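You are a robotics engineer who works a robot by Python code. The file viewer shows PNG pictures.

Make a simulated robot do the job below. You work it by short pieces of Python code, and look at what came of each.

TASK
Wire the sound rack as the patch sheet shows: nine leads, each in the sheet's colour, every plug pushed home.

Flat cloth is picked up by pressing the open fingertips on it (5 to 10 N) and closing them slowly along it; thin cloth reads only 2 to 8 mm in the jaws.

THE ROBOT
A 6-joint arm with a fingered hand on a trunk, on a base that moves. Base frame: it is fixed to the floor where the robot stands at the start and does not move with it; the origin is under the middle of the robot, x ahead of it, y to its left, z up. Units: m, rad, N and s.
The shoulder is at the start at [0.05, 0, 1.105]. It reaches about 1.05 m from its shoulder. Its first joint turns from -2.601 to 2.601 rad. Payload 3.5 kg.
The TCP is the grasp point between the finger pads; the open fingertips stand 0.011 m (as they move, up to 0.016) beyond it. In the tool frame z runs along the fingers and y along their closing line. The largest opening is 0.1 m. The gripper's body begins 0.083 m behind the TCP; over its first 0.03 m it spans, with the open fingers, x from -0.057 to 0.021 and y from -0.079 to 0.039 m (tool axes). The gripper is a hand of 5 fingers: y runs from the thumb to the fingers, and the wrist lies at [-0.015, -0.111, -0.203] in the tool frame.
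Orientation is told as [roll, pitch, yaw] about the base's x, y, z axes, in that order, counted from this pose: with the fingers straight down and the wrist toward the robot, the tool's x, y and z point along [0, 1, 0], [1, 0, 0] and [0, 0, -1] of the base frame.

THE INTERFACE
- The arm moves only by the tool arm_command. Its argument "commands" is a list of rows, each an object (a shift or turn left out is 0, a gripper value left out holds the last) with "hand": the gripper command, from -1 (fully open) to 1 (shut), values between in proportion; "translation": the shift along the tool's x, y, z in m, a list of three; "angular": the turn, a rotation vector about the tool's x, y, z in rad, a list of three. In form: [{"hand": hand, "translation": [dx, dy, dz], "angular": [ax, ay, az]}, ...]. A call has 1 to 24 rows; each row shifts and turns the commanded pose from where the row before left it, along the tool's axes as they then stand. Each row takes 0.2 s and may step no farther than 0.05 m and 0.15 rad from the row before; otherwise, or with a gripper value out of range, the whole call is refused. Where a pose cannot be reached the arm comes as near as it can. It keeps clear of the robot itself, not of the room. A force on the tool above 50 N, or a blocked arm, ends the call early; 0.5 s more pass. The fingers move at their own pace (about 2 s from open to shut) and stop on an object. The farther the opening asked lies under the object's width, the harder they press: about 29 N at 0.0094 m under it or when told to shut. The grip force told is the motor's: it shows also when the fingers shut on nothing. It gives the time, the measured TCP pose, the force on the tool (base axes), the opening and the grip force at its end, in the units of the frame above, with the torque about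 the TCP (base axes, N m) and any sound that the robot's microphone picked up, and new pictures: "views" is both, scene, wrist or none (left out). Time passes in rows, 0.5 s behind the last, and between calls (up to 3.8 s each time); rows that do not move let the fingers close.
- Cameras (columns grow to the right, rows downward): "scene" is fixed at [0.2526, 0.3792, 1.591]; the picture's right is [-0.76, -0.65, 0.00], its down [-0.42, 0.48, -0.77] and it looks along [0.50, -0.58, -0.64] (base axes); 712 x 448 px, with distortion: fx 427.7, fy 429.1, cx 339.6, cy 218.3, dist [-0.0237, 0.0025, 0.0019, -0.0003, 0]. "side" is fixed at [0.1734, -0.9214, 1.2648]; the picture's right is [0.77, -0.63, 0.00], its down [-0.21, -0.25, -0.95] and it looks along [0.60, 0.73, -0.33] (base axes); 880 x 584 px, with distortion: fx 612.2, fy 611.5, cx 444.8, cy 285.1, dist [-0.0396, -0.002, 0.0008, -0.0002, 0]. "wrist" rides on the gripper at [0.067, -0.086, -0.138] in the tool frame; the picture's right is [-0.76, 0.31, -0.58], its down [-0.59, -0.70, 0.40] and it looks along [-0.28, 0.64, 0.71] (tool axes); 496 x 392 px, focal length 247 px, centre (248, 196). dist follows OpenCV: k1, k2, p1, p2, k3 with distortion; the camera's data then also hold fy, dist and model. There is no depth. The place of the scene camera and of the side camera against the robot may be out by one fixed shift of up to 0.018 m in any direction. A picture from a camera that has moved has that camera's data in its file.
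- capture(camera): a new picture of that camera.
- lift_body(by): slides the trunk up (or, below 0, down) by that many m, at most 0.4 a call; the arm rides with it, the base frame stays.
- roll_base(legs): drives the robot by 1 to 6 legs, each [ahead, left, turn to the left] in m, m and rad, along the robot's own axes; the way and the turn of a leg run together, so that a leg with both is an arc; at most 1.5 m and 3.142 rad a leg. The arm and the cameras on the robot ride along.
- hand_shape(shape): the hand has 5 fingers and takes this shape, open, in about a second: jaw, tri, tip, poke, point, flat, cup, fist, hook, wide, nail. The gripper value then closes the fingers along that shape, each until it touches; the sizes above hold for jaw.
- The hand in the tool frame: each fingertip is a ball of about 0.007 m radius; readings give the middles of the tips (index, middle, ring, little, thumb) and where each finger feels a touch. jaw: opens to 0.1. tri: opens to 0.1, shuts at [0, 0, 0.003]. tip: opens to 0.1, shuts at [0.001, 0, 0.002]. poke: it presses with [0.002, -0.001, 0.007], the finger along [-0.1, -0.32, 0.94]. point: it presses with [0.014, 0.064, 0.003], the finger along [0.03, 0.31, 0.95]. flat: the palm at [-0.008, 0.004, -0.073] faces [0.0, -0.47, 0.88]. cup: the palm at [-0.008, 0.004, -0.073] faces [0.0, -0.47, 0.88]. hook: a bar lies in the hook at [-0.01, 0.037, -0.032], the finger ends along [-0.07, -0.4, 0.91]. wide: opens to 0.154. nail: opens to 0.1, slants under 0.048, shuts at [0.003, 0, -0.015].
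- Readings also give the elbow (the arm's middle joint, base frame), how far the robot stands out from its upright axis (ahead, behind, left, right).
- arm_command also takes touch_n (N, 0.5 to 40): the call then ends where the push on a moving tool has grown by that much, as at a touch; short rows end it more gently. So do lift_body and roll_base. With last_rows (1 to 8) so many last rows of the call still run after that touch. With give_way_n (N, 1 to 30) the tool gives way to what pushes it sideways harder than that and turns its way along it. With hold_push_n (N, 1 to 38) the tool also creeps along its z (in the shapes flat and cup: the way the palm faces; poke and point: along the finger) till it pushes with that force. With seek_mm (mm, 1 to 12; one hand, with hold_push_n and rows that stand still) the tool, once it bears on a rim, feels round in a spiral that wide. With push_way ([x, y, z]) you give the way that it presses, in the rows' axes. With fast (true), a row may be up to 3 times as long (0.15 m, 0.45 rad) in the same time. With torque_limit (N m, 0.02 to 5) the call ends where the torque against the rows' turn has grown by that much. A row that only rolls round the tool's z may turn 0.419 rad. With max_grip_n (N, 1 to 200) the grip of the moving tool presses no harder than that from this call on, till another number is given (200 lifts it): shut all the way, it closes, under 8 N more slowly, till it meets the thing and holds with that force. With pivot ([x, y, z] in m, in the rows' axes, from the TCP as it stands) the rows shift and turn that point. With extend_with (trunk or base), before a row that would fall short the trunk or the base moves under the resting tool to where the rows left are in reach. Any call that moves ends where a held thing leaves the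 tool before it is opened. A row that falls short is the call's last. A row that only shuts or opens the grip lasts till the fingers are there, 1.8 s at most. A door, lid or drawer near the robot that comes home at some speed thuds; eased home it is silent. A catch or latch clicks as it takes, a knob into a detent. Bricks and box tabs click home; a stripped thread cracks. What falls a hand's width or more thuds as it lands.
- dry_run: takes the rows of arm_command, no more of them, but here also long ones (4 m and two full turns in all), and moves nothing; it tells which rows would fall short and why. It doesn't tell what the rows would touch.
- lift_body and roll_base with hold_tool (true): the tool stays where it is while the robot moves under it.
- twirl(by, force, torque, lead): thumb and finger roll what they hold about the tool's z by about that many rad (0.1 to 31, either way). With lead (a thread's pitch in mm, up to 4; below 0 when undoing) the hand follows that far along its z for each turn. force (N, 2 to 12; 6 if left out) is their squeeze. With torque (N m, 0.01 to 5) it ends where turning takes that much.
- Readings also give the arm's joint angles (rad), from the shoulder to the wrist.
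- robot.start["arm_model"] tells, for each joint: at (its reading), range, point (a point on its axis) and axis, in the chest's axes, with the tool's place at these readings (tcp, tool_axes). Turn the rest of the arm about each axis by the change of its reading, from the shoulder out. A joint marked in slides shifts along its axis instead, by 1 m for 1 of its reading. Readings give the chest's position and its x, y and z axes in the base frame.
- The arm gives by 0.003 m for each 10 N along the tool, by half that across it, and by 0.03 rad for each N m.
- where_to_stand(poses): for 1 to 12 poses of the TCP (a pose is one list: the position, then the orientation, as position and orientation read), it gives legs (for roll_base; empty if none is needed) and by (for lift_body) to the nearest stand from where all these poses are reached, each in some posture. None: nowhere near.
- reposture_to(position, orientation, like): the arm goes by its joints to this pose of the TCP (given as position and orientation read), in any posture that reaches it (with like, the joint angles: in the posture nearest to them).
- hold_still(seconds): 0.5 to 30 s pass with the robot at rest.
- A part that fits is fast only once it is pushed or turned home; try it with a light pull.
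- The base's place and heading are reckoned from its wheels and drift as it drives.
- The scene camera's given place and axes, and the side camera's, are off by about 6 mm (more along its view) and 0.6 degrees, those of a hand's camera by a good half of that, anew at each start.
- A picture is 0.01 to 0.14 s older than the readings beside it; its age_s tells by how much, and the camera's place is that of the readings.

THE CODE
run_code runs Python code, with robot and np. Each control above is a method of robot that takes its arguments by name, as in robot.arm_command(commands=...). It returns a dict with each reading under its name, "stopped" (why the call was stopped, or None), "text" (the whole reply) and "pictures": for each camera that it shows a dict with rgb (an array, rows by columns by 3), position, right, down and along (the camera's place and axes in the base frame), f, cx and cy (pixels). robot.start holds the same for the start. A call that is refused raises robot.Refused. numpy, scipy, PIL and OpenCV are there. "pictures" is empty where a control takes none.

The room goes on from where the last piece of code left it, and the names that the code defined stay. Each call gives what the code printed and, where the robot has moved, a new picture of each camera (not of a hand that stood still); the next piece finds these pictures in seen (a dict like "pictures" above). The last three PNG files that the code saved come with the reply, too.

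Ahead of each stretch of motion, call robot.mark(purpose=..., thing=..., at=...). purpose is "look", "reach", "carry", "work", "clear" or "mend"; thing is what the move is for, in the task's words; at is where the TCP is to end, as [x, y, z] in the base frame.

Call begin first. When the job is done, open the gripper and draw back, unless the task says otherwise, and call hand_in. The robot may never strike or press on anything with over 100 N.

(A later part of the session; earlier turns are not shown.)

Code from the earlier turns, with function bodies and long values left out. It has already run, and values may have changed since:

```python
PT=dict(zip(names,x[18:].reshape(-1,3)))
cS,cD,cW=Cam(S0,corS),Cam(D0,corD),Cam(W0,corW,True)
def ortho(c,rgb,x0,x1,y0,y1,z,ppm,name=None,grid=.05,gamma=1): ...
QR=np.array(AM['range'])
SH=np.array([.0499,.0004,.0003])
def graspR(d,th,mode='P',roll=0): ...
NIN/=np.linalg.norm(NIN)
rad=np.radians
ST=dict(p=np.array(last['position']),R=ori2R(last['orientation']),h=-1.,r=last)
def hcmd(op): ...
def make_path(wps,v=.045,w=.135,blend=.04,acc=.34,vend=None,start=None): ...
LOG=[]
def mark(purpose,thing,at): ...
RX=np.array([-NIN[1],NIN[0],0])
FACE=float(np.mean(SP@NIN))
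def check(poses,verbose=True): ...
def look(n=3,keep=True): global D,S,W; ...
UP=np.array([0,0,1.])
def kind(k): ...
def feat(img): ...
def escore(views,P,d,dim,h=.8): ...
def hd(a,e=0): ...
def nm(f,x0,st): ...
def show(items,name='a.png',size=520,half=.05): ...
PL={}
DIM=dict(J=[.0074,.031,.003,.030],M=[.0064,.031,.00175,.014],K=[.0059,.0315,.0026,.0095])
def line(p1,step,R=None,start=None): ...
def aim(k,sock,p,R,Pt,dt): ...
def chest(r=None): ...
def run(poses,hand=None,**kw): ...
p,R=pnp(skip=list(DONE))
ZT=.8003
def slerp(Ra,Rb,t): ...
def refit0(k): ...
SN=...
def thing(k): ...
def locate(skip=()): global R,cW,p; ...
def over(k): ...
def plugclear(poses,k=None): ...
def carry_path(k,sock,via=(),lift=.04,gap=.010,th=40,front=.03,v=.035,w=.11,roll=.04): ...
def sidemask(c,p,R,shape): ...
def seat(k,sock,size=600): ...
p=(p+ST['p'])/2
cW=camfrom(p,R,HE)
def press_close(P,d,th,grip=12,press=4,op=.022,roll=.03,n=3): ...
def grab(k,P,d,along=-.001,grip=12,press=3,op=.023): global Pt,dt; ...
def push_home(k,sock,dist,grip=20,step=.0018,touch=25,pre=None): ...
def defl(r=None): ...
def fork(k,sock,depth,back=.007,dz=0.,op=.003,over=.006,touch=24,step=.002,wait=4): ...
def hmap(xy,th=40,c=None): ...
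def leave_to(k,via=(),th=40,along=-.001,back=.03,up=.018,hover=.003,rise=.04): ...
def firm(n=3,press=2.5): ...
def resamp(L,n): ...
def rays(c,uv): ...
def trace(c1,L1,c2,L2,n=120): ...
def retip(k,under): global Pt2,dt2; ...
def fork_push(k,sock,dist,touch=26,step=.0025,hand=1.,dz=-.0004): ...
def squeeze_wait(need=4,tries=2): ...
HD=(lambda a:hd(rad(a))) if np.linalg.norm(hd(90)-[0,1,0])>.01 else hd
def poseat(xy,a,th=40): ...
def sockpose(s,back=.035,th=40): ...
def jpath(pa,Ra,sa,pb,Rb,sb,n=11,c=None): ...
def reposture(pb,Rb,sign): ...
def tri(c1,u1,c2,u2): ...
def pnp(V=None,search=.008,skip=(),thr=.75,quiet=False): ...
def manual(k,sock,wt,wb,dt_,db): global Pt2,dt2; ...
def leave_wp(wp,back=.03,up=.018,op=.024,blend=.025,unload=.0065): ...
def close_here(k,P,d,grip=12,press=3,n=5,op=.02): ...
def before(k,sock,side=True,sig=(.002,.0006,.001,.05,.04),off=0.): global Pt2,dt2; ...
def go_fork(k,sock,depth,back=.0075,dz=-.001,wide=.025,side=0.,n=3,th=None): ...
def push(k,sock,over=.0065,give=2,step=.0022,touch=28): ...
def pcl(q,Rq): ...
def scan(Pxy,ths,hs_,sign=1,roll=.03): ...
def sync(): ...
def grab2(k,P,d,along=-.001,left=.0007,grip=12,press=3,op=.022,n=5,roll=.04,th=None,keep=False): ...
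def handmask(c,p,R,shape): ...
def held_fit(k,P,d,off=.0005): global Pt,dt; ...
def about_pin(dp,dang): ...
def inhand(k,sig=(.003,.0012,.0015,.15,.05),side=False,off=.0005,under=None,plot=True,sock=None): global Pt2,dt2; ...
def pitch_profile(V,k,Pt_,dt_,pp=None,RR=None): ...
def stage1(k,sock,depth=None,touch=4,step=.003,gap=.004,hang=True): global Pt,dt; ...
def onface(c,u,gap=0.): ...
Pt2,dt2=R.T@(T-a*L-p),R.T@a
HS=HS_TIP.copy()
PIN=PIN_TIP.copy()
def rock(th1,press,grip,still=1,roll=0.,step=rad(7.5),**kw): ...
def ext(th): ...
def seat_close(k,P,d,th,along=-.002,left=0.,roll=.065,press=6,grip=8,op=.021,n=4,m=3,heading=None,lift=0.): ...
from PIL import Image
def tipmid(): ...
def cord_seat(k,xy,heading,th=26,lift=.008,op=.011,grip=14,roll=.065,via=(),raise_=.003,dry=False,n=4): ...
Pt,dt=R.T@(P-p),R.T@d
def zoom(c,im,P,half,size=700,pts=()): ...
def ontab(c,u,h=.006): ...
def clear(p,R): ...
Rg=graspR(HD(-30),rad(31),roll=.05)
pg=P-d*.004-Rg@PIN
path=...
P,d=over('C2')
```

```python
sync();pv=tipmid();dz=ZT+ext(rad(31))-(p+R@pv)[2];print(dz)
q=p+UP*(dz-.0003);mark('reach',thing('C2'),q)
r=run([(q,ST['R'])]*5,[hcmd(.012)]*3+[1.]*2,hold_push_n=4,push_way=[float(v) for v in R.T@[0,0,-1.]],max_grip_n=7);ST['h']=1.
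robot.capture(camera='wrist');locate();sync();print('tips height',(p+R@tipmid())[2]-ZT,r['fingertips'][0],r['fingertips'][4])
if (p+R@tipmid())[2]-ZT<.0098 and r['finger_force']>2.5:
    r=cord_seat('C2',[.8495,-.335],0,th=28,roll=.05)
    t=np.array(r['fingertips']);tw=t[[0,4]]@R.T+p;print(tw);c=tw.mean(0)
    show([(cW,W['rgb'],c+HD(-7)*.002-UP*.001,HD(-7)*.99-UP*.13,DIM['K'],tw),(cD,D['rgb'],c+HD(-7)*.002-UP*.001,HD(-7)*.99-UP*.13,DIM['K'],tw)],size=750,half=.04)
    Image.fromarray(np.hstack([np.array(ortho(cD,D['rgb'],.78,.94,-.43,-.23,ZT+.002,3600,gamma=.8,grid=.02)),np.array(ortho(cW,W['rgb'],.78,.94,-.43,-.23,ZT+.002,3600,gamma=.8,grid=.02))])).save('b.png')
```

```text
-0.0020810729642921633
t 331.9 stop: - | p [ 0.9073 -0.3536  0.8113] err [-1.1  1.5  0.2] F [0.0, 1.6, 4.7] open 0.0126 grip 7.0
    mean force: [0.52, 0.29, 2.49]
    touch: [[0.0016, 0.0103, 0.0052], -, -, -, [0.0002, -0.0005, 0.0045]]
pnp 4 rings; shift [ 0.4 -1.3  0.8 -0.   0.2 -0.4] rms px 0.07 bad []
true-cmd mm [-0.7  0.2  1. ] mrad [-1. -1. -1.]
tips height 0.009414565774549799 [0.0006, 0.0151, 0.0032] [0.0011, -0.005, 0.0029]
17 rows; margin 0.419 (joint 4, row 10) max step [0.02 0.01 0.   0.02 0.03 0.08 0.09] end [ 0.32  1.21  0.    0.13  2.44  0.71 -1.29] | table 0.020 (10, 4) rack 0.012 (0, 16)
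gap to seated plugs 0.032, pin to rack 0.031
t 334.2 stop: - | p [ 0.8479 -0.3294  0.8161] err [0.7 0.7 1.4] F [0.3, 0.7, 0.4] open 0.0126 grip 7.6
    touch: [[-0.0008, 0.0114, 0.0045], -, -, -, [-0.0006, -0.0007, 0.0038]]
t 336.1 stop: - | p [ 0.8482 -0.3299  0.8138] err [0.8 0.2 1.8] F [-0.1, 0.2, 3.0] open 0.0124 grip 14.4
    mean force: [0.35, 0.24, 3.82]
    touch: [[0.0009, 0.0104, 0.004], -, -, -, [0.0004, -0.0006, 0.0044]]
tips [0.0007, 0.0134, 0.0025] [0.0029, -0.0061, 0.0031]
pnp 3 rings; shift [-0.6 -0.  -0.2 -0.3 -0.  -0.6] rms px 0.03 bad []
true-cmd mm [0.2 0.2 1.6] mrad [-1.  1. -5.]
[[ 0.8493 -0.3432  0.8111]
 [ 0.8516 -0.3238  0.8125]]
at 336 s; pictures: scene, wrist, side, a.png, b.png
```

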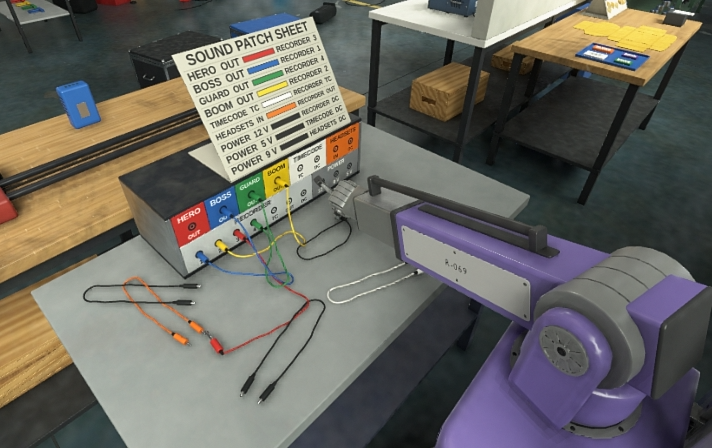

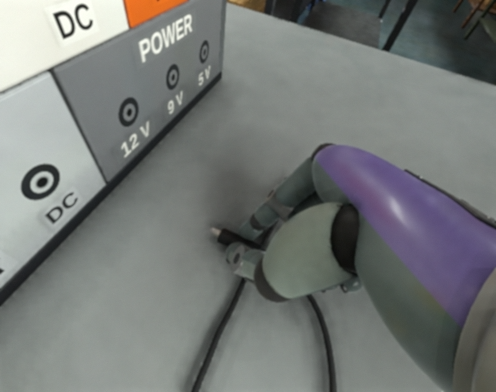

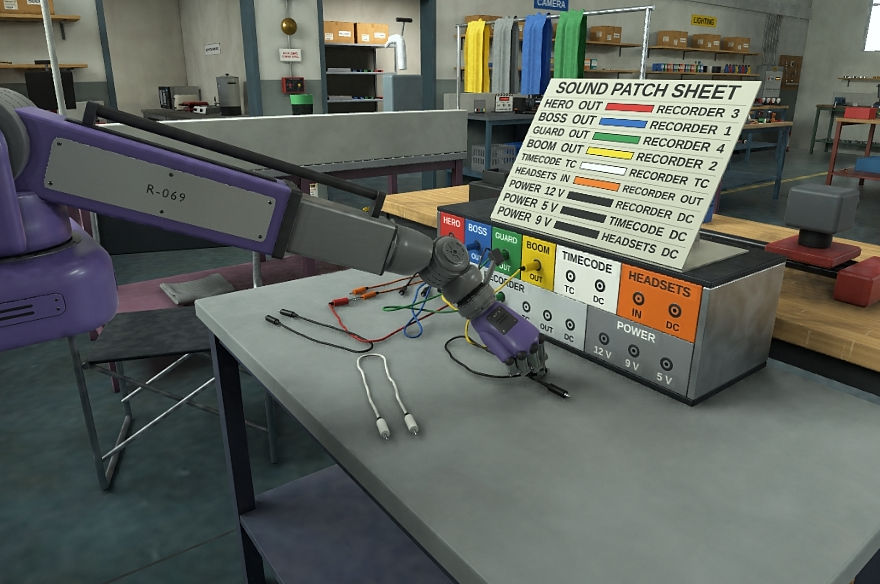

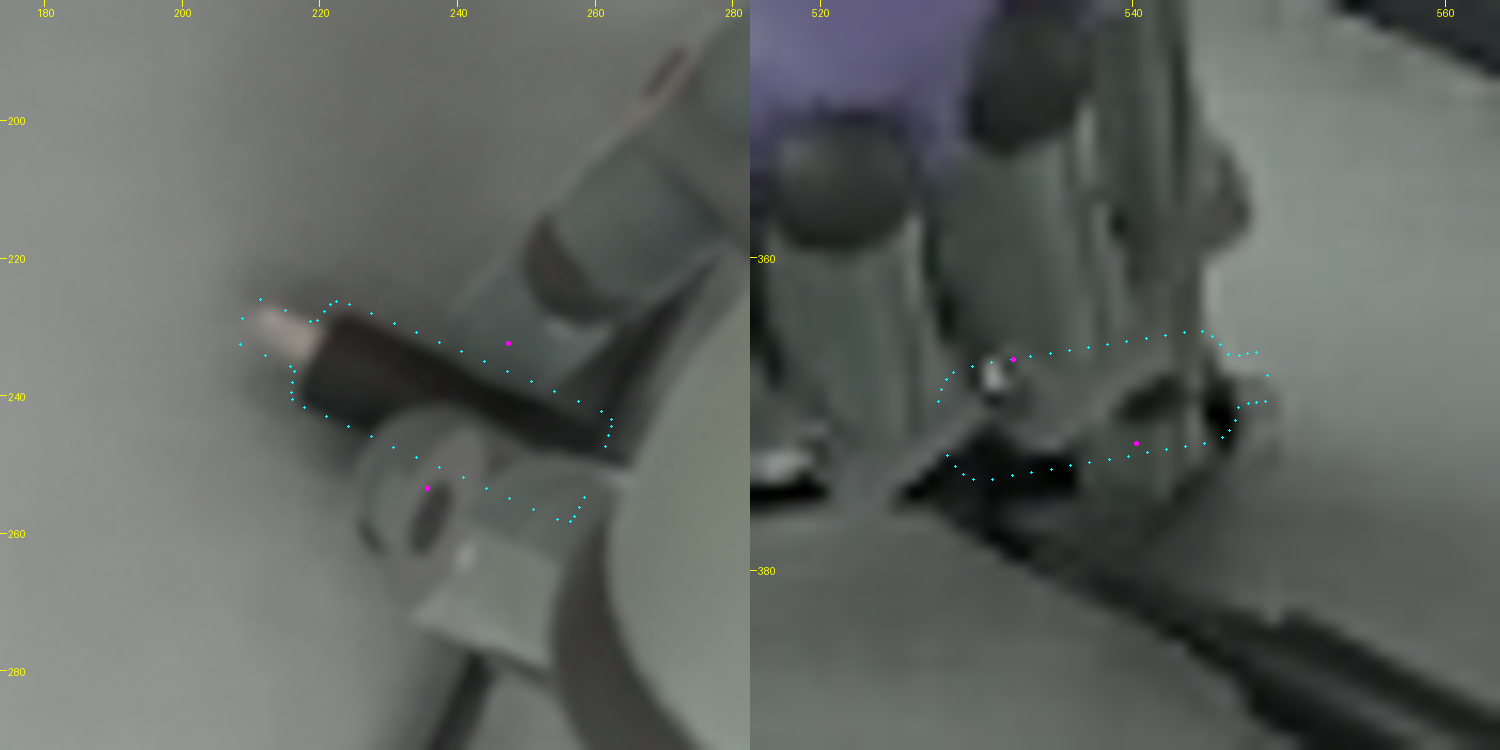

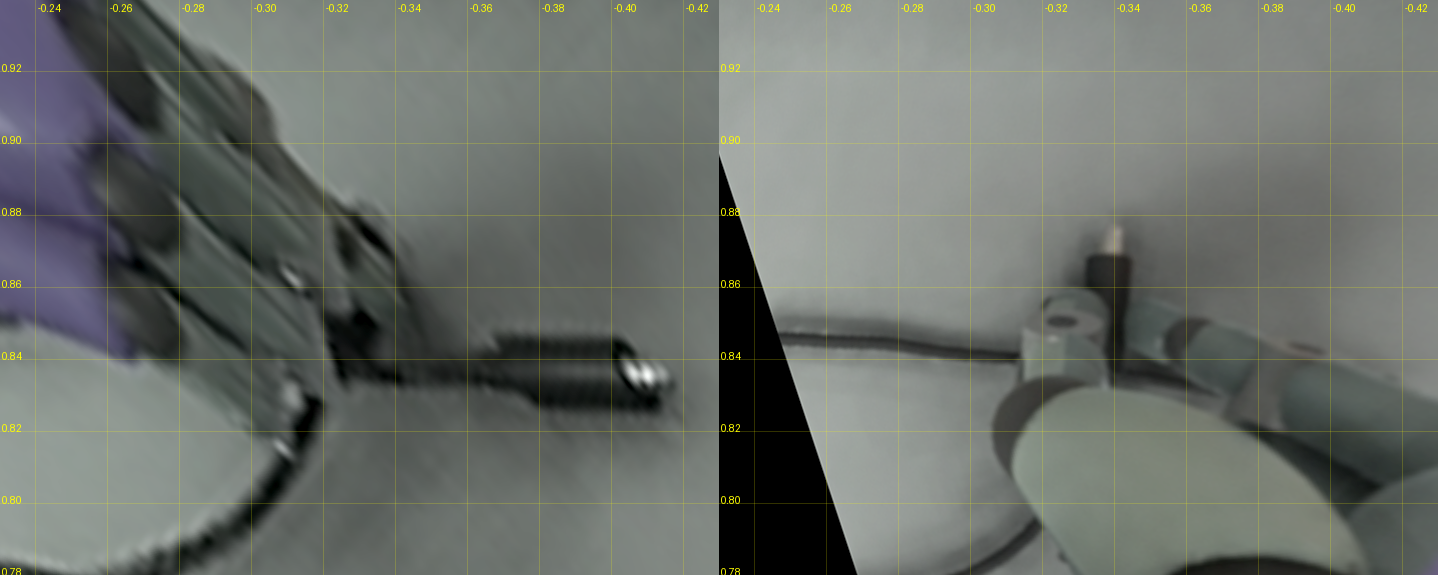

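```python
for i,r in list(enumerate(LOG))[60:]:
    t=r['fingertips'];print(i,'t%.0f'%r['time'],r['shape'],'open %.4f'%r['opening'],'sep-14 %.4f'%(t[0][1]-t[4][1]-.014),'g%.1f'%r['finger_force'],'mid %.4f'%((t[0][1]+t[4][1])/2))
```

```text
60 t167 tip open 0.0083 sep-14 0.0077 g9.9 mid 0.0056
61 t171 tip open 0.0135 sep-14 0.0042 g5.5 mid 0.0034
62 t174 tip open 0.0118 sep-14 0.0038 g5.1 mid 0.0032
63 t178 tip open 0.0256 sep-14 0.0244 g0.0 mid -0.0008
64 t181 tip open 0.0172 sep-14 0.0091 g12.4 mid 0.0004
65 t185 tip open 0.0168 sep-14 0.0083 g11.3 mid 0.0011
66 t188 tip open 0.0169 sep-14 0.0081 g12.1 mid 0.0011
67 t192 tip open 0.0101 sep-14 0.0087 g0.1 mid -0.0001
68 t195 tip open 0.0097 sep-14 0.0071 g11.9 mid 0.0029
69 t198 tip open 0.0100 sep-14 0.0082 g0.0 mid 0.0012
70 t200 tip open 0.0069 sep-14 0.0016 g12.7 mid 0.0012
71 t202 tip open 0.0063 sep-14 0.0015 g12.1 mid 0.0012
72 t205 tip open 0.0223 sep-14 0.0246 g0.0 mid -0.0004
73 t209 tip open 0.0220 sep-14 0.0235 g0.2 mid 0.0002
74 t210 tip open 0.0220 sep-14 0.0235 g0.0 mid 0.0002
75 t212 tip open 0.0220 sep-14 0.0235 g0.2 mid 0.0002
76 t216 tip open 0.0198 sep-14 0.0098 g11.6 mid 0.0046
77 t221 tip open 0.0192 sep-14 0.0090 g11.5 mid 0.0050
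78 t223 tip open 0.0187 sep-14 0.0104 g12.3 mid 0.0043
79 t227 tip open 0.0011 sep-14 0.0034 g5.3 mid 0.0006
80 t230 tip open 0.0020 sep-14 -0.0000 g12.0 mid -0.0017
81 t231 tip open 0.0000 sep-14 0.0013 g11.5 mid 0.0006
82 t233 tip open 0.0000 sep-14 0.0016 g12.9 mid 0.0013
83 t238 tip open 0.0203 sep-14 0.0208 g0.0 mid -0.0005
84 t240 tip open 0.0204 sep-14 0.0208 g0.1 mid -0.0005
85 t242 tip open 0.0087 sep-14 0.0097 g11.9 mid 0.0004
86 t248 tip open 0.0147 sep-14 0.0097 g5.0 mid 0.0004
87 t250 tip open 0.0105 sep-14 0.0097 g8.3 mid 0.0004
88 t255 tip open 0.0173 sep-14 0.0095 g5.0 mid 0.0035
89 t256 tip open 0.0157 sep-14 0.0034 g5.1 mid 0.0029
90 t259 tip open 0.0111 sep-14 0.0013 g11.9 mid 0.0029
91 t264 tip open 0.0208 sep-14 0.0208 g0.0 mid -0.0003
92 t268 tip open 0.0070 sep-14 0.0066 g12.0 mid 0.0027
93 t272 tip open 0.0006 sep-14 -0.0018 g12.0 mid 0.0010
94 t275 nail open 0.0986 sep-14 0.0950 g0.0 mid -0.0008
95 t277 nail open 0.0225 sep-14 0.0232 g0.1 mid 0.0000
96 t279 nail open 0.0265 sep-14 0.0280 g0.2 mid 0.0000
97 t282 nail open 0.0069 sep-14 0.0080 g7.7 mid -0.0010
98 t284 nail open 0.0062 sep-14 0.0089 g3.6 mid -0.0011
99 t287 nail open 0.0053 sep-14 0.0085 g3.4 mid -0.0009
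100 t289 nail open 0.0029 sep-14 0.0062 g7.3 mid -0.0008
101 t291 nail open 0.0000 sep-14 -0.0012 g3.7 mid -0.0017
102 t293 nail open 0.0300 sep-14 0.0305 g0.0 mid -0.0006
103 t294 tip open 0.0979 sep-14 0.0960 g0.1 mid -0.0009
104 t298 tip open 0.0248 sep-14 0.0227 g0.1 mid -0.0005
105 t302 tip open 0.0143 sep-14 0.0070 g7.8 mid 0.0029
106 t305 tip open 0.0142 sep-14 0.0093 g3.5 mid 0.0034
107 t306 tip open 0.0072 sep-14 0.0065 g8.8 mid 0.0027
108 t309 tip open 0.0168 sep-14 0.0153 g0.1 mid 0.0020
109 t310 tip open 0.0225 sep-14 0.0249 g0.0 mid -0.0017
110 t313 tip open 0.0078 sep-14 0.0079 g8.3 mid 0.0027
111 t315 tip open 0.0057 sep-14 0.0085 g3.5 mid 0.0024
112 t318 tip open 0.0060 sep-14 0.0056 g13.8 mid 0.0022
113 t319 tip open 0.0071 sep-14 0.0066 g4.8 mid 0.0025
114 t321 tip open 0.0064 sep-14 0.0080 g3.0 mid 0.0018
115 t323 tip open 0.0001 sep-14 -0.0014 g4.3 mid 0.0020
116 t326 tip open 0.0269 sep-14 0.0230 g0.1 mid -0.0002
117 t330 tip open 0.0061 sep-14 0.0072 g7.3 mid 0.0033
118 t332 tip open 0.0126 sep-14 0.0061 g7.0 mid 0.0051
119 t334 tip open 0.0126 sep-14 0.0071 g7.6 mid 0.0046
120 t336 tip open 0.0124 sep-14 0.0055 g14.4 mid 0.0037
at 336 s; pictures: none, as the robot has not moved
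```

```python
def fit_prop(k,P,a,pit=.1,side=True,lat=True,off=.0006):
    """plug with its nose on the table and the rear propped up"""
    dm=DIM[kind(k)];vs=[(cW,feat(W['f32']),1,handmask(cW,p,R,W['rgb'].shape))]
    if side: vs.append((cD,feat(D['f32']),.7,sidemask(cD,p,R,D['rgb'].shape)))
    mid=p+R@(tipmid()+[0,off,0])
    def un(x):
        d=hd(x[2])*np.cos(x[3])-UP*np.sin(x[3]);return np.array([x[0],x[1],ZT+dm[0]*np.cos(x[3])+abs(np.sin(x[3]))*dm[1]/2]),d
    def f(x,h):
        Q,d=un(x);e=mid-Q;e=e-d*(e@d)
        return -escore(vs,Q,d,dm,h)+(.012*((e@R[:,1])/.0006)**2 if lat else 0)
    res=[]
    for p0 in(0.01,.07,.14):
        x=np.array([P[0],P[1],a,p0])
        for h in(1.4,.8): o=nm(lambda x:f(x,h),x,[.001,.001,.04,.03]);x=o.x
        res.append((o.fun,x));print(round(o.fun,3),x.round(4))
    x=min(res,key=lambda v:v[0])[1];Q,d=un(x);e=mid-Q;u=np.cross(d,np.cross(UP,d));u/=np.linalg.norm(u)
    print('pitch %.3f heading %.1f; pinch along %.1f above axis %.1f mm'%(x[3],np.degrees(x[2]),e@d*1e3,e@u*1e3));return Q,d
Q,dq=fit_prop('C2',c+HD(-7)*.002,rad(-7))
show([(cW,W['rgb'],Q,dq,DIM['K'],tw),(cD,D['rgb'],Q,dq,DIM['K'],tw)],size=750,half=.04)
```

```text
-1.972 [ 0.8516 -0.3347 -0.1066  0.0697]
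-1.973 [ 0.8517 -0.3346 -0.1165  0.0903]
-1.972 [ 0.8516 -0.3347 -0.1065  0.0695]
pitch 0.090 heading -6.7; pinch along -1.7 above axis 4.0 mm
at 336 s; pictures: a.png
```

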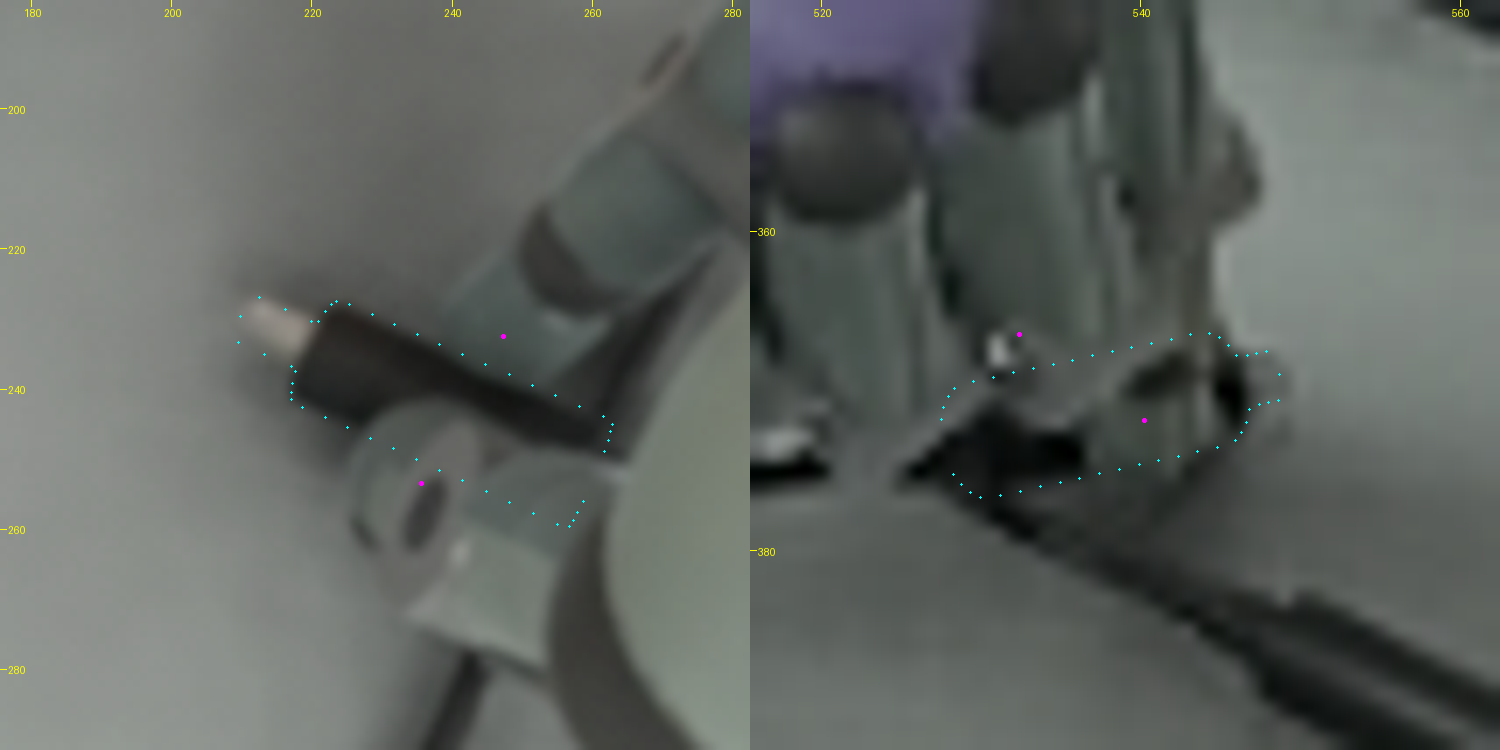

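```python
def repinch(k,back=.0045,right=.0015,op=.018,grip=14,n=4,press=4.5,Rn=None):
    sync();R0_=ST['R'];R1=R0_ if Rn is None else Rn;d0=np.cross(R1[:,1],UP);d0*=np.sign(d0@(R1[:,0]+R1[:,2]));d0/=np.linalg.norm(d0);th=np.arctan2(R1[:,2]@d0,-R1[2,2])
    pv=tipmid()*[1,0,1];c0=p+R@pv;c1=c0-d0*back-np.cross(UP,d0)*right;c1[2]=ZT+ext(th)-.0003
    path=[(c0+(c1-c0)*f-slerp(R0_,R1,f)@pv,slerp(R0_,R1,f)) for f in(0,.1,.6,1,1)];path+=[path[-1]]*n
    mark('reach',thing(k),path[-1][0])
    r=run(path,[hcmd(op)]*5+[1.]*n,hold_push_n=press,push_way=[float(v) for v in R1.T@[0,0,-1.]],max_grip_n=grip);ST['h']=1.
    print('tips',r['fingertips'][0],r['fingertips'][4]);robot.capture(camera='wrist');locate();sync()
    return r
def propped(k,Q,a,**kw):
    global Pt,dt
    tw=np.array(ST['r']['fingertips'])[[0,4]]@R.T+p;print('tip heights',((tw[:,2]-ZT)*1e3).round(1))
    Q,dq=fit_prop(k,Q,a,**kw);Pt,dt=R.T@(Q-p),R.T@dq;print(Pt,dt,'theta_rel %.1f'%np.degrees(np.arcsin(dt[2])))
    show([(cW,W['rgb'],Q,dq,DIM[kind(k)],tw),(cD,D['rgb'],Q,dq,DIM[kind(k)],tw)],size=750,half=.04);return Q,dq
r=repinch('C2')
Q,dq=propped('C2',Q,rad(-7))
```

```text
t 339.5 stop: - | p [ 0.842  -0.3309  0.8118] err [-1.1  0.5  1.3] F [1.0, 0.0, 4.9] open 0.016 grip 14.3
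    mean force: [-0.12, -0.25, 4.09]
    touch: [[0.0012, 0.0159, 0.0042], -, -, -, [-0.0016, 0.0011, 0.0037]]
tips [0.0021, 0.0142, 0.0032] [0.0, -0.0036, 0.0011]
pnp 3 rings; shift [ 0.9 -0.2 -0.5  0.4 -0.2 -0.8] rms px 0.04 bad []
true-cmd mm [-0.2  0.3  0.8] mrad [1. 0. 1.]
tip heights [ 8.5 10.2]
-2.434 [ 0.8539 -0.3387 -0.0747  0.0545]
-2.488 [ 0.8539 -0.3382 -0.116   0.1388]
-2.488 [ 0.8539 -0.3382 -0.1153  0.1391]
pitch 0.139 heading -6.6; pinch along -9.3 above axis -0.0 mm
[0.0086 0.0072 0.0075] [0.8071 0.1167 0.5788] theta_rel 35.4
at 340 s; pictures: scene, wrist, side, a.png
```

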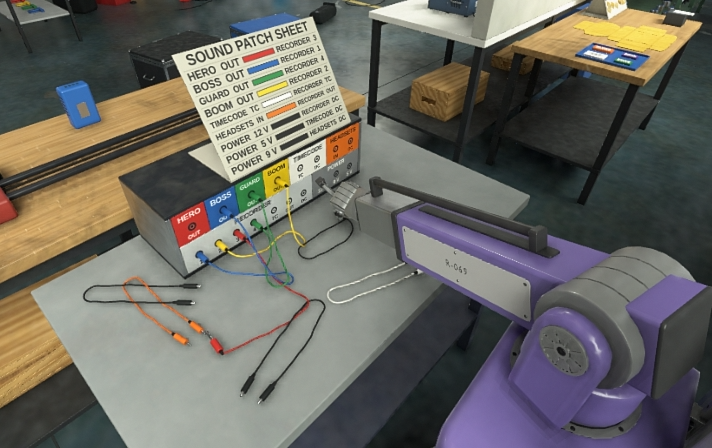

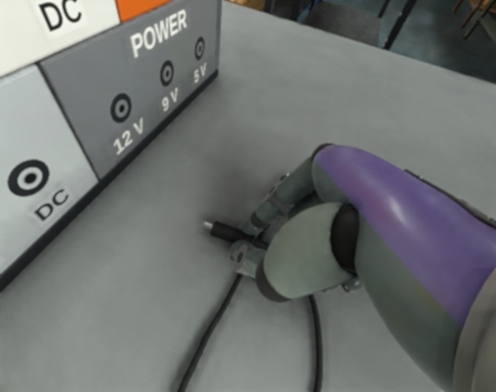

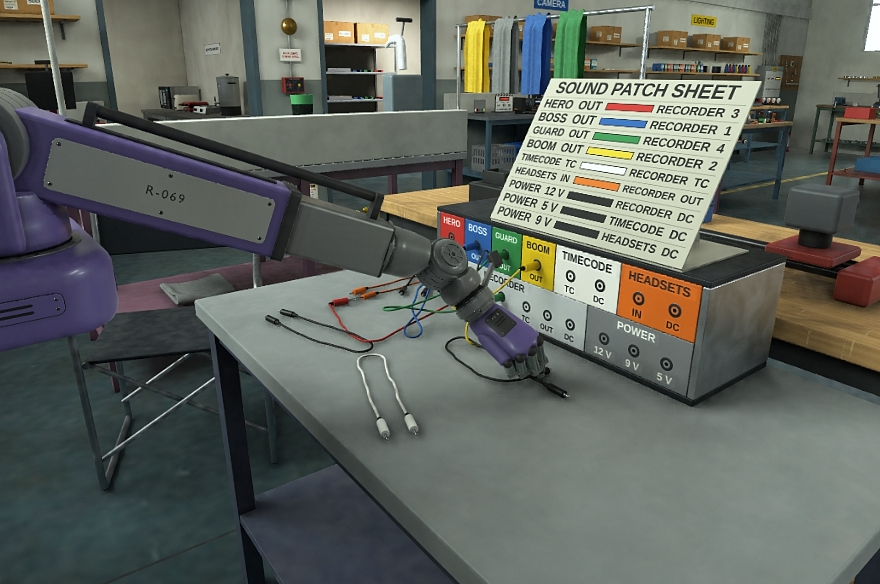

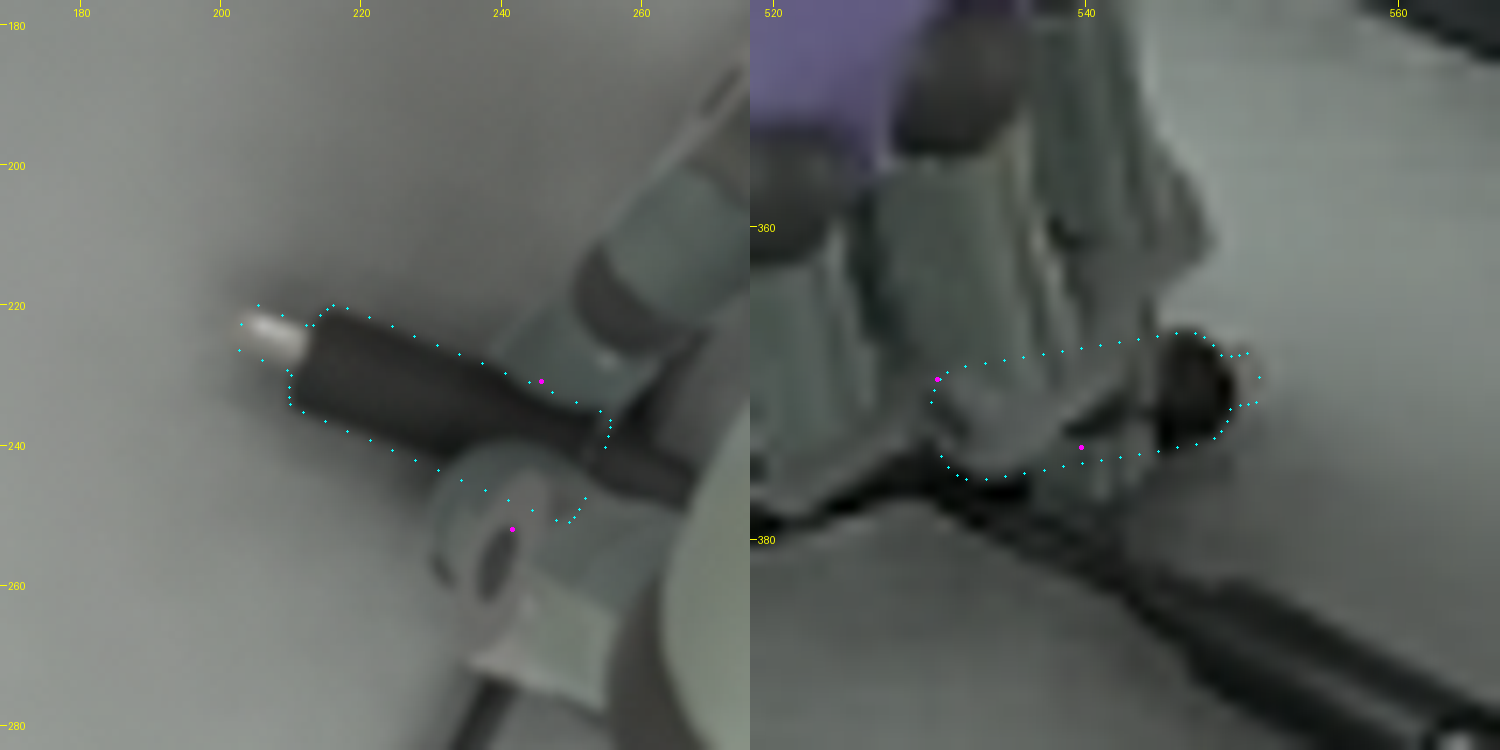

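```python
path=carry_path('C2','RDC',lift=.02,gap=.007,th=35,front=.02,v=.028,roll=.03)
mark('carry',thing('C2'),path[-1][0])
r=run(path,1.);print('tips',r['fingertips'][0],r['fingertips'][4])
robot.capture(camera='wrist')
print('before',Pt,dt)
inhand('C2',sig=(.002,.0008,.001,.08,.06),side=True,sock='RDC',under=.0005)
```

```text
9 rows; margin 0.405 (joint 4, row 2) max step [0.02 0.01 0.   0.01 0.02 0.03 0.03] end [ 0.25  1.27  0.    0.15  2.41  0.64 -1.21] | table 0.021 (0, 4) rack 0.033 (8, 0)
gap to seated plugs 0.049, pin to rack 0.007
t 342.0 stop: - | p [ 0.9208 -0.2965  0.853 ] err [ 0.6  0.9 -0.3] F [0.0, 0.1, 0.8] open 0.0169 grip 6.7
    touch: [[0.0005, 0.0149, 0.0027], -, -, -, [-0.0007, 0.0029, 0.0025]]
tips [0.0007, 0.0177, 0.0024] [0.0, -0.0036, 0.0011]
before [0.0086 0.0072 0.0075] [0.8071 0.1167 0.5788]
held: along/side/up mm [ 0.  -0.8  0.5] yaw/pitch [-0.034  0.01 ] plug [0.0085 0.0075 0.0075] [0.8157 0.083  0.5725] under 0.0
tip: gap 83.8 left -39.1 up -46.9 mm; axis left -0.037 up -0.127
at 342 s; pictures: scene, wrist, side, a.png
```

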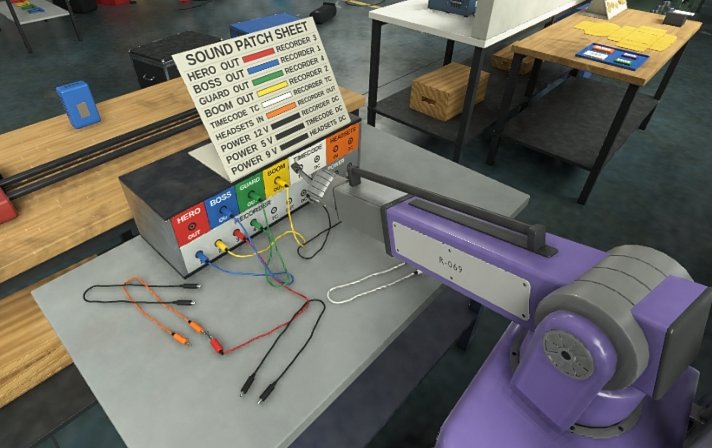

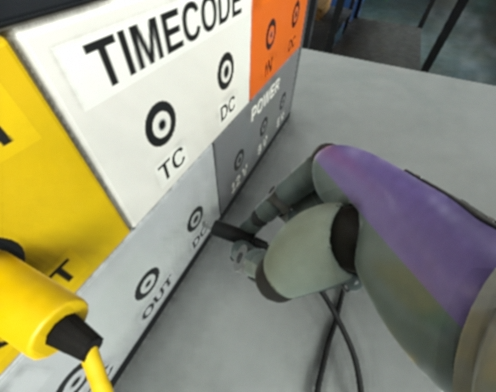

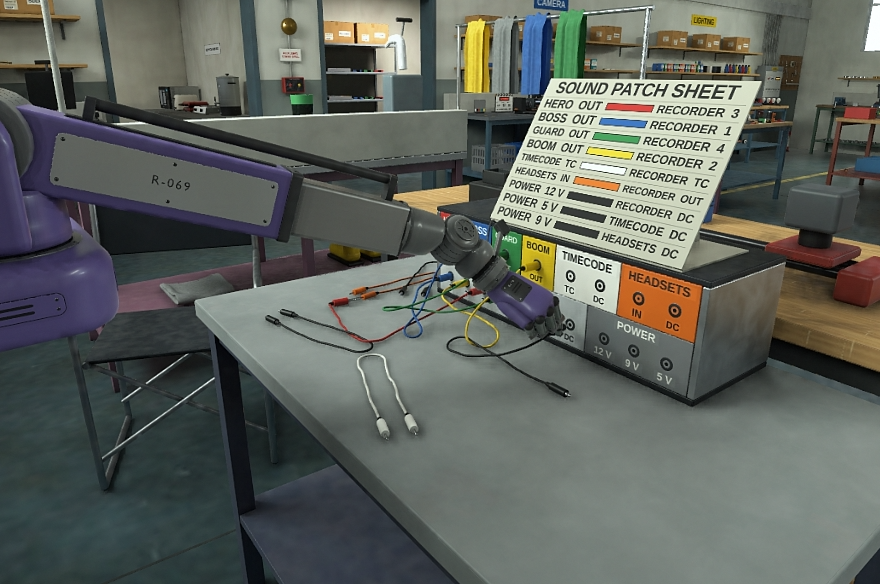

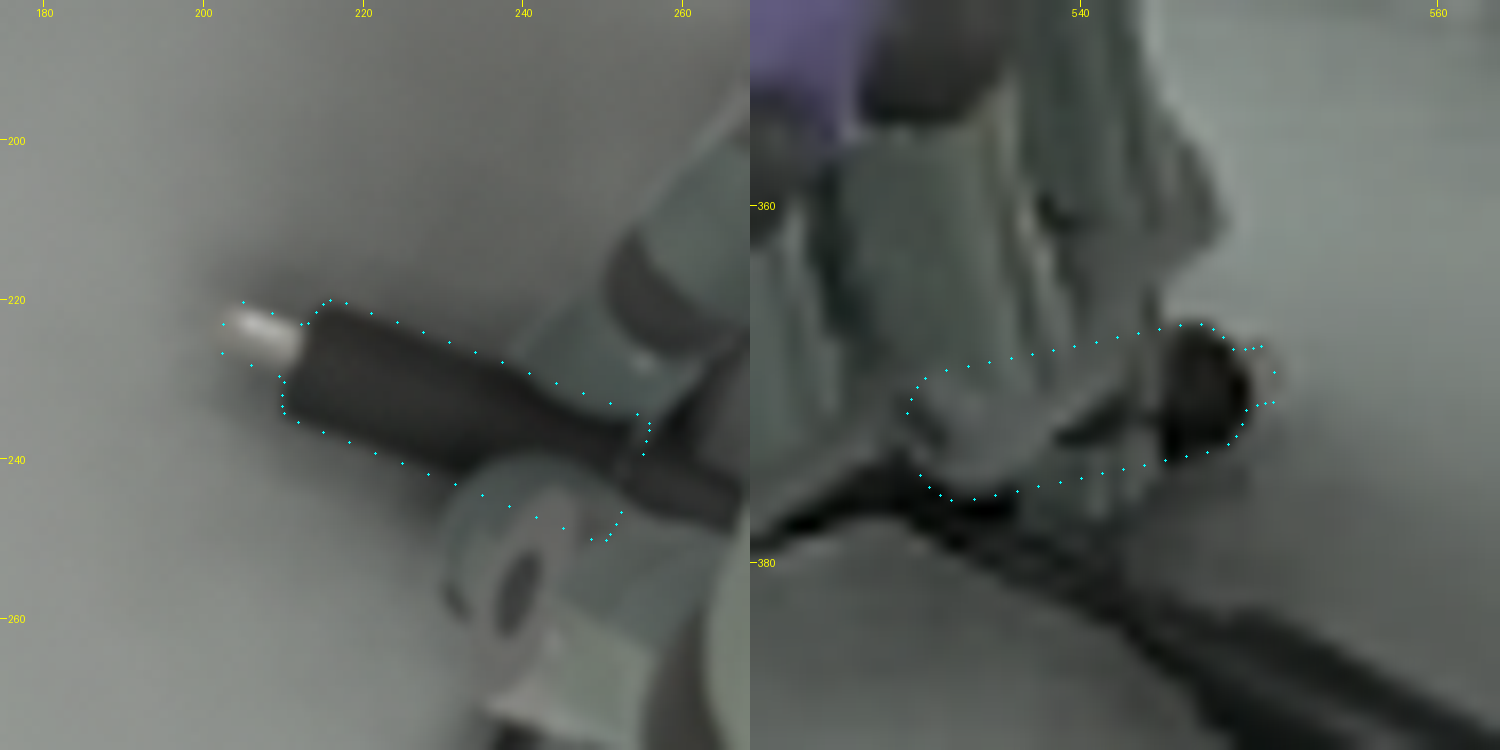

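```python
locate()
inhand('C2',sig=(.002,.0008,.0012,.08,.08),side=True,sock='RDC',under=.0005)
print(robot.capture(camera='wrist').get('time'))
```

```text
pnp 8 rings; shift [-0.9 -0.6  0.5 -0.8 -0.2  0.5] rms px 0.08 bad []
true-cmd mm [-0.3  0.3  0.2] mrad [5. 6. 6.]
held: along/side/up mm [ 1.3  1.1 -1.3] yaw/pitch [-0.055  0.046] plug [0.0088 0.0093 0.0093] [0.8371 0.0619 0.5435] under 1.8
tip: gap 5.8 left -0.0 up -0.2 mm; axis left 0.059 up 0.042
None
at 342 s; pictures: a.png
```

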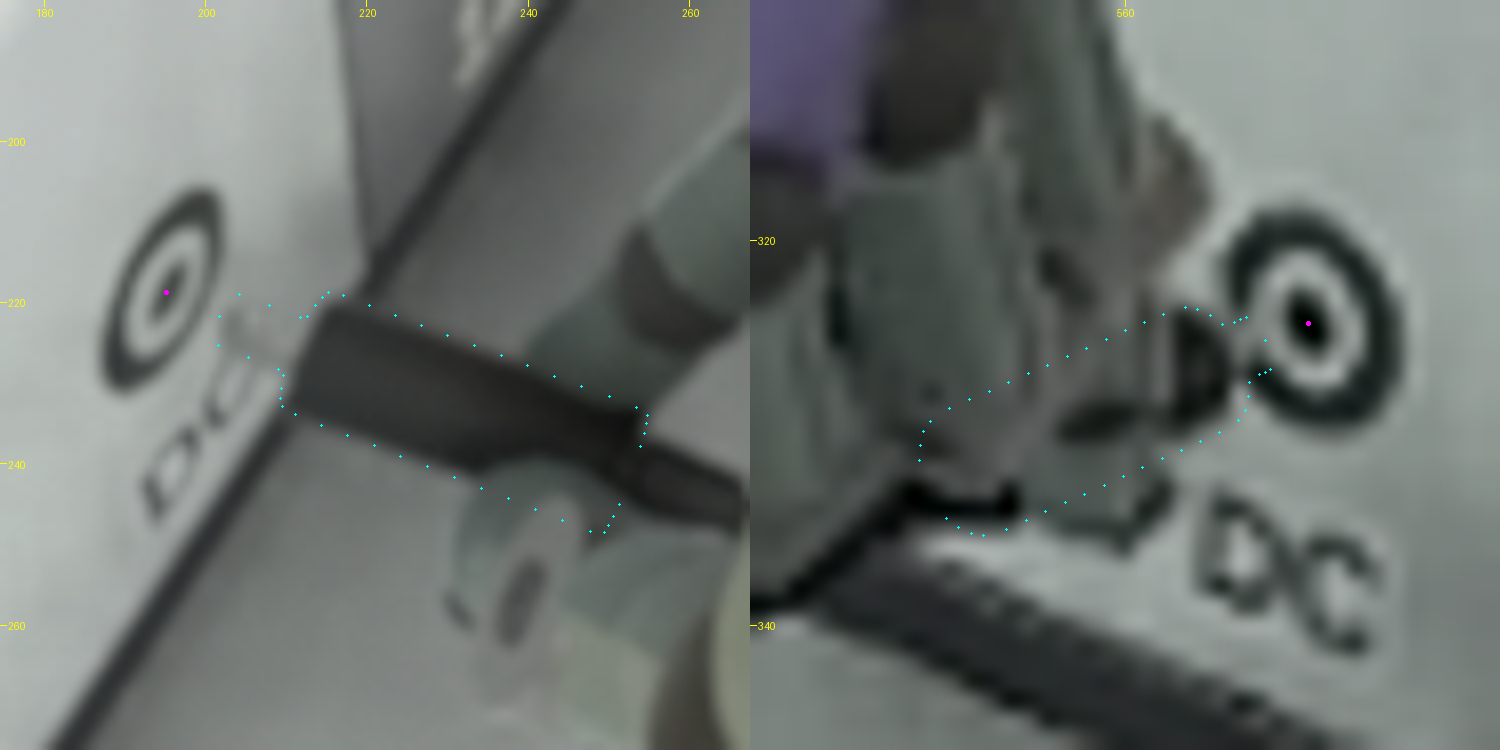

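```python
Pt2=(Pt+Pt2)/2;dt2=(dt+dt2)/np.linalg.norm(dt+dt2);aim('C2','RDC',p,R,Pt2,dt2)
dep=stage1('C2','RDC',depth=.0105,touch=4,step=.003,gap=.003)
print(dep,ST['r']['text'][:600])
seat('C2','RDC',size=750)
```

```text
tip: gap 6.5 left 0.3 up -0.1 mm; axis left 0.032 up 0.018
1 rows; margin 0.463 (joint 4, row 0) max step [0.02 0.01 0.   0.02 0.02 0.05 0.04] end [ 0.24  1.28  0.    0.17  2.4   0.7  -1.19] | table 0.060 (0, 11) rack 0.016 (0, 0)
t 344.1 stop: stopped in row 7: the force on the tool changed by as much as was asked; th | p [ 0.9336 -0.2958  0.8549] err [-3.9  1.4  0.8] F [-0.8, -0.3, 0.9] open 0.0157 grip 13.2
    touch: [[0.0012, 0.0148, 0.0024], -, -, -, [-0.0004, 0.0032, 0.0015]]
tips [0.0011, 0.0157, 0.0027] [0.0003, -0.0026, -0.0004]
pnp 7 rings; shift [-0.8 -0.8 -0.5 -0.7 -0.6  1.1] rms px 0.07 bad []
true-cmd mm [-0.7  0.4  0.3] mrad [4. 3. 1.]
tip: gap -6.1 left -0.1 up 0.2 mm; axis left -0.004 up 0.003
0.006114436949978126 time: 344.1
position: [0.9342, -0.2941, 0.8549]
orientation: [0.606, 0.035, -1.527]
contact_force: [-0.8, -0.3, 0.9]
wrist_torque: [0.01, 0.0, 0.01]
opening: 0.0157
finger_force: 13.2
shape: tip
fingertips: [[0.0011, 0.0157, 0.0027], [-0.0085, -0.0149, -0.0484], [-0.0232, -0.0188, -0.0563], [-0.0322, -0.0166, -0.0633], [0.0003, -0.0026, -0.0004]]
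touch: [[0.0012, 0.0148, 0.0024], -, -, -, [-0.0004, 0.0032, 0.0015]]
joint angles: [0.237, 1.279, 0.0, 0.164, 2.407, 0.7, -1.196]
elbow: [0.7051, -0.1711, 1.0441]
joints allow a turn about the tool's z of: [0.873, -0.698]
trunk travel left (down, up)
fingertip back/left/up from the socket [27.9 -8.2  0.3]
fingertip back/left/up from the socket [31.9  9.7  3. ]
at 344 s; pictures: scene, wrist, side, a.png
```

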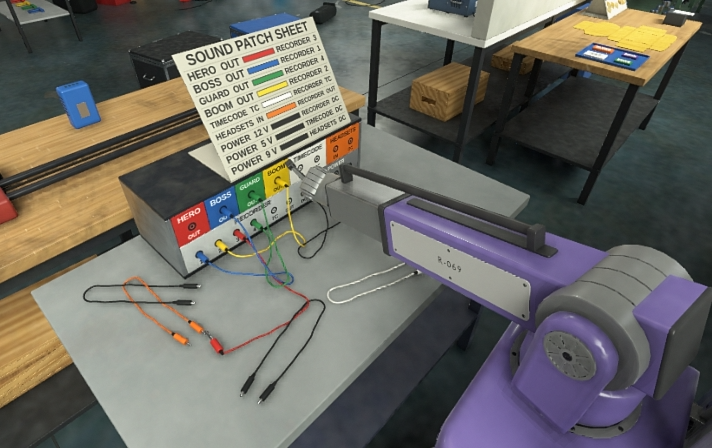

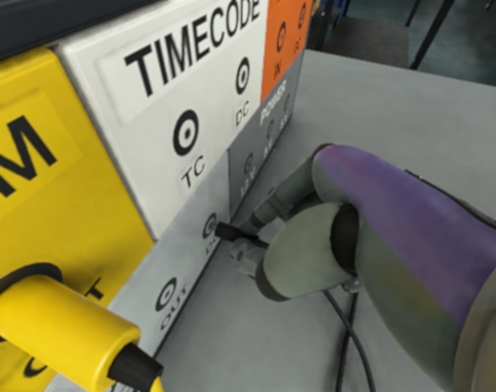

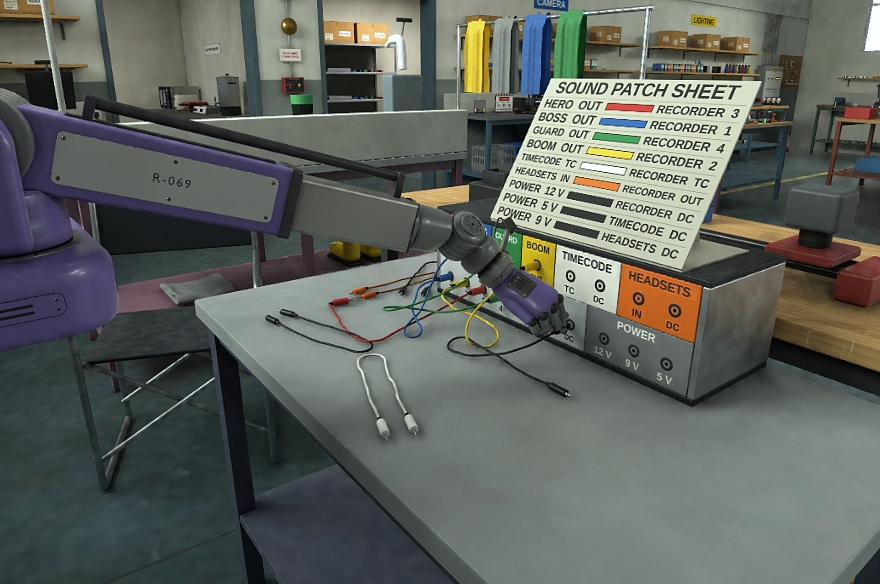

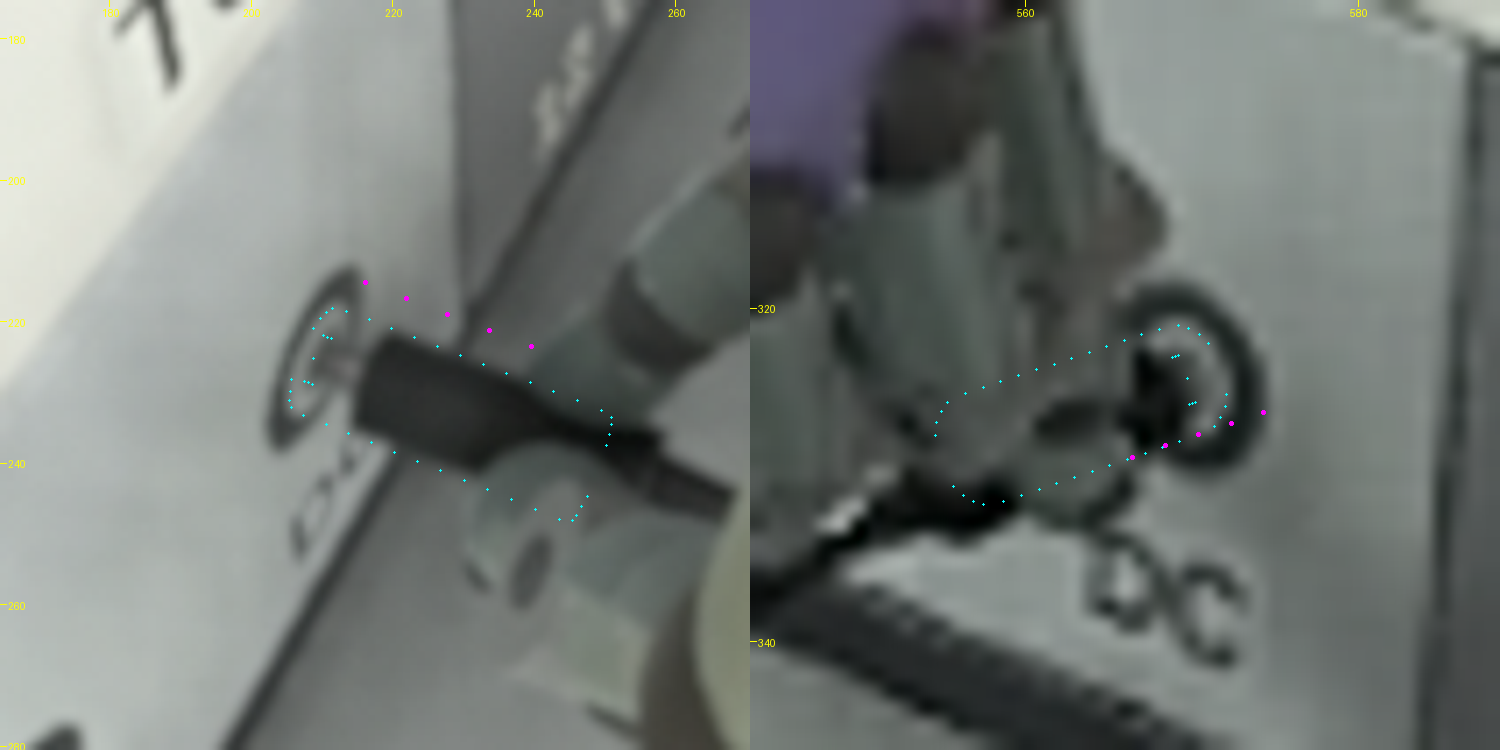

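```python
sync()
path=[(ST['p']-UP*.0003,ST['R']),(ST['p']-UP*.0006,ST['R'])];path+=line(path[-1][0]+NIN*.0115,.0023,start=path[-1])
check(path[-1:]);mark('work',thing('C2')+' into '+SN['RDC'],path[-1][0])
r=run(path,hand=1.,give_way_n=1.5,touch_n=18,max_grip_n=22);print('tips',r['fingertips'][0],r['fingertips'][4])
robot.capture(camera='wrist');locate(skip=['RDC']);seat('C2','RDC',size=750)
```

```text
1 rows; margin 0.453 (joint 4, row 0) max step [0.   0.01 0.   0.01 0.   0.   0.  ] end [ 0.23  1.28  0.    0.18  2.41  0.7  -1.2 ] | table 0.059 (0, 11) rack 0.009 (0, 0)
t 346.0 stop: - | p [ 0.9409 -0.298   0.8554] err [-3.4 -0.9  1.6] F [-5.9, -1.9, 5.3] open 0.0148 grip 21.7
    touch: [[0.0003, 0.0131, 0.007], -, -, -, [-0.005, 0.0038, 0.005]]
tips [0.0036, 0.012, 0.0029] [-0.0019, 0.0016, -0.0008]
pnp 7 rings; shift [ 0.3 -0.   1.  -3.4 -0.4  0.9] rms px 0.08 bad []
true-cmd mm [-3.2 -0.9  2.6] mrad [-1.  1. -3.]
fingertip back/left/up from the socket [17.8 -5.5  3.6]
fingertip back/left/up from the socket [25.2  4.4  3.9]
at 346 s; pictures: scene, wrist, side, a.png
```

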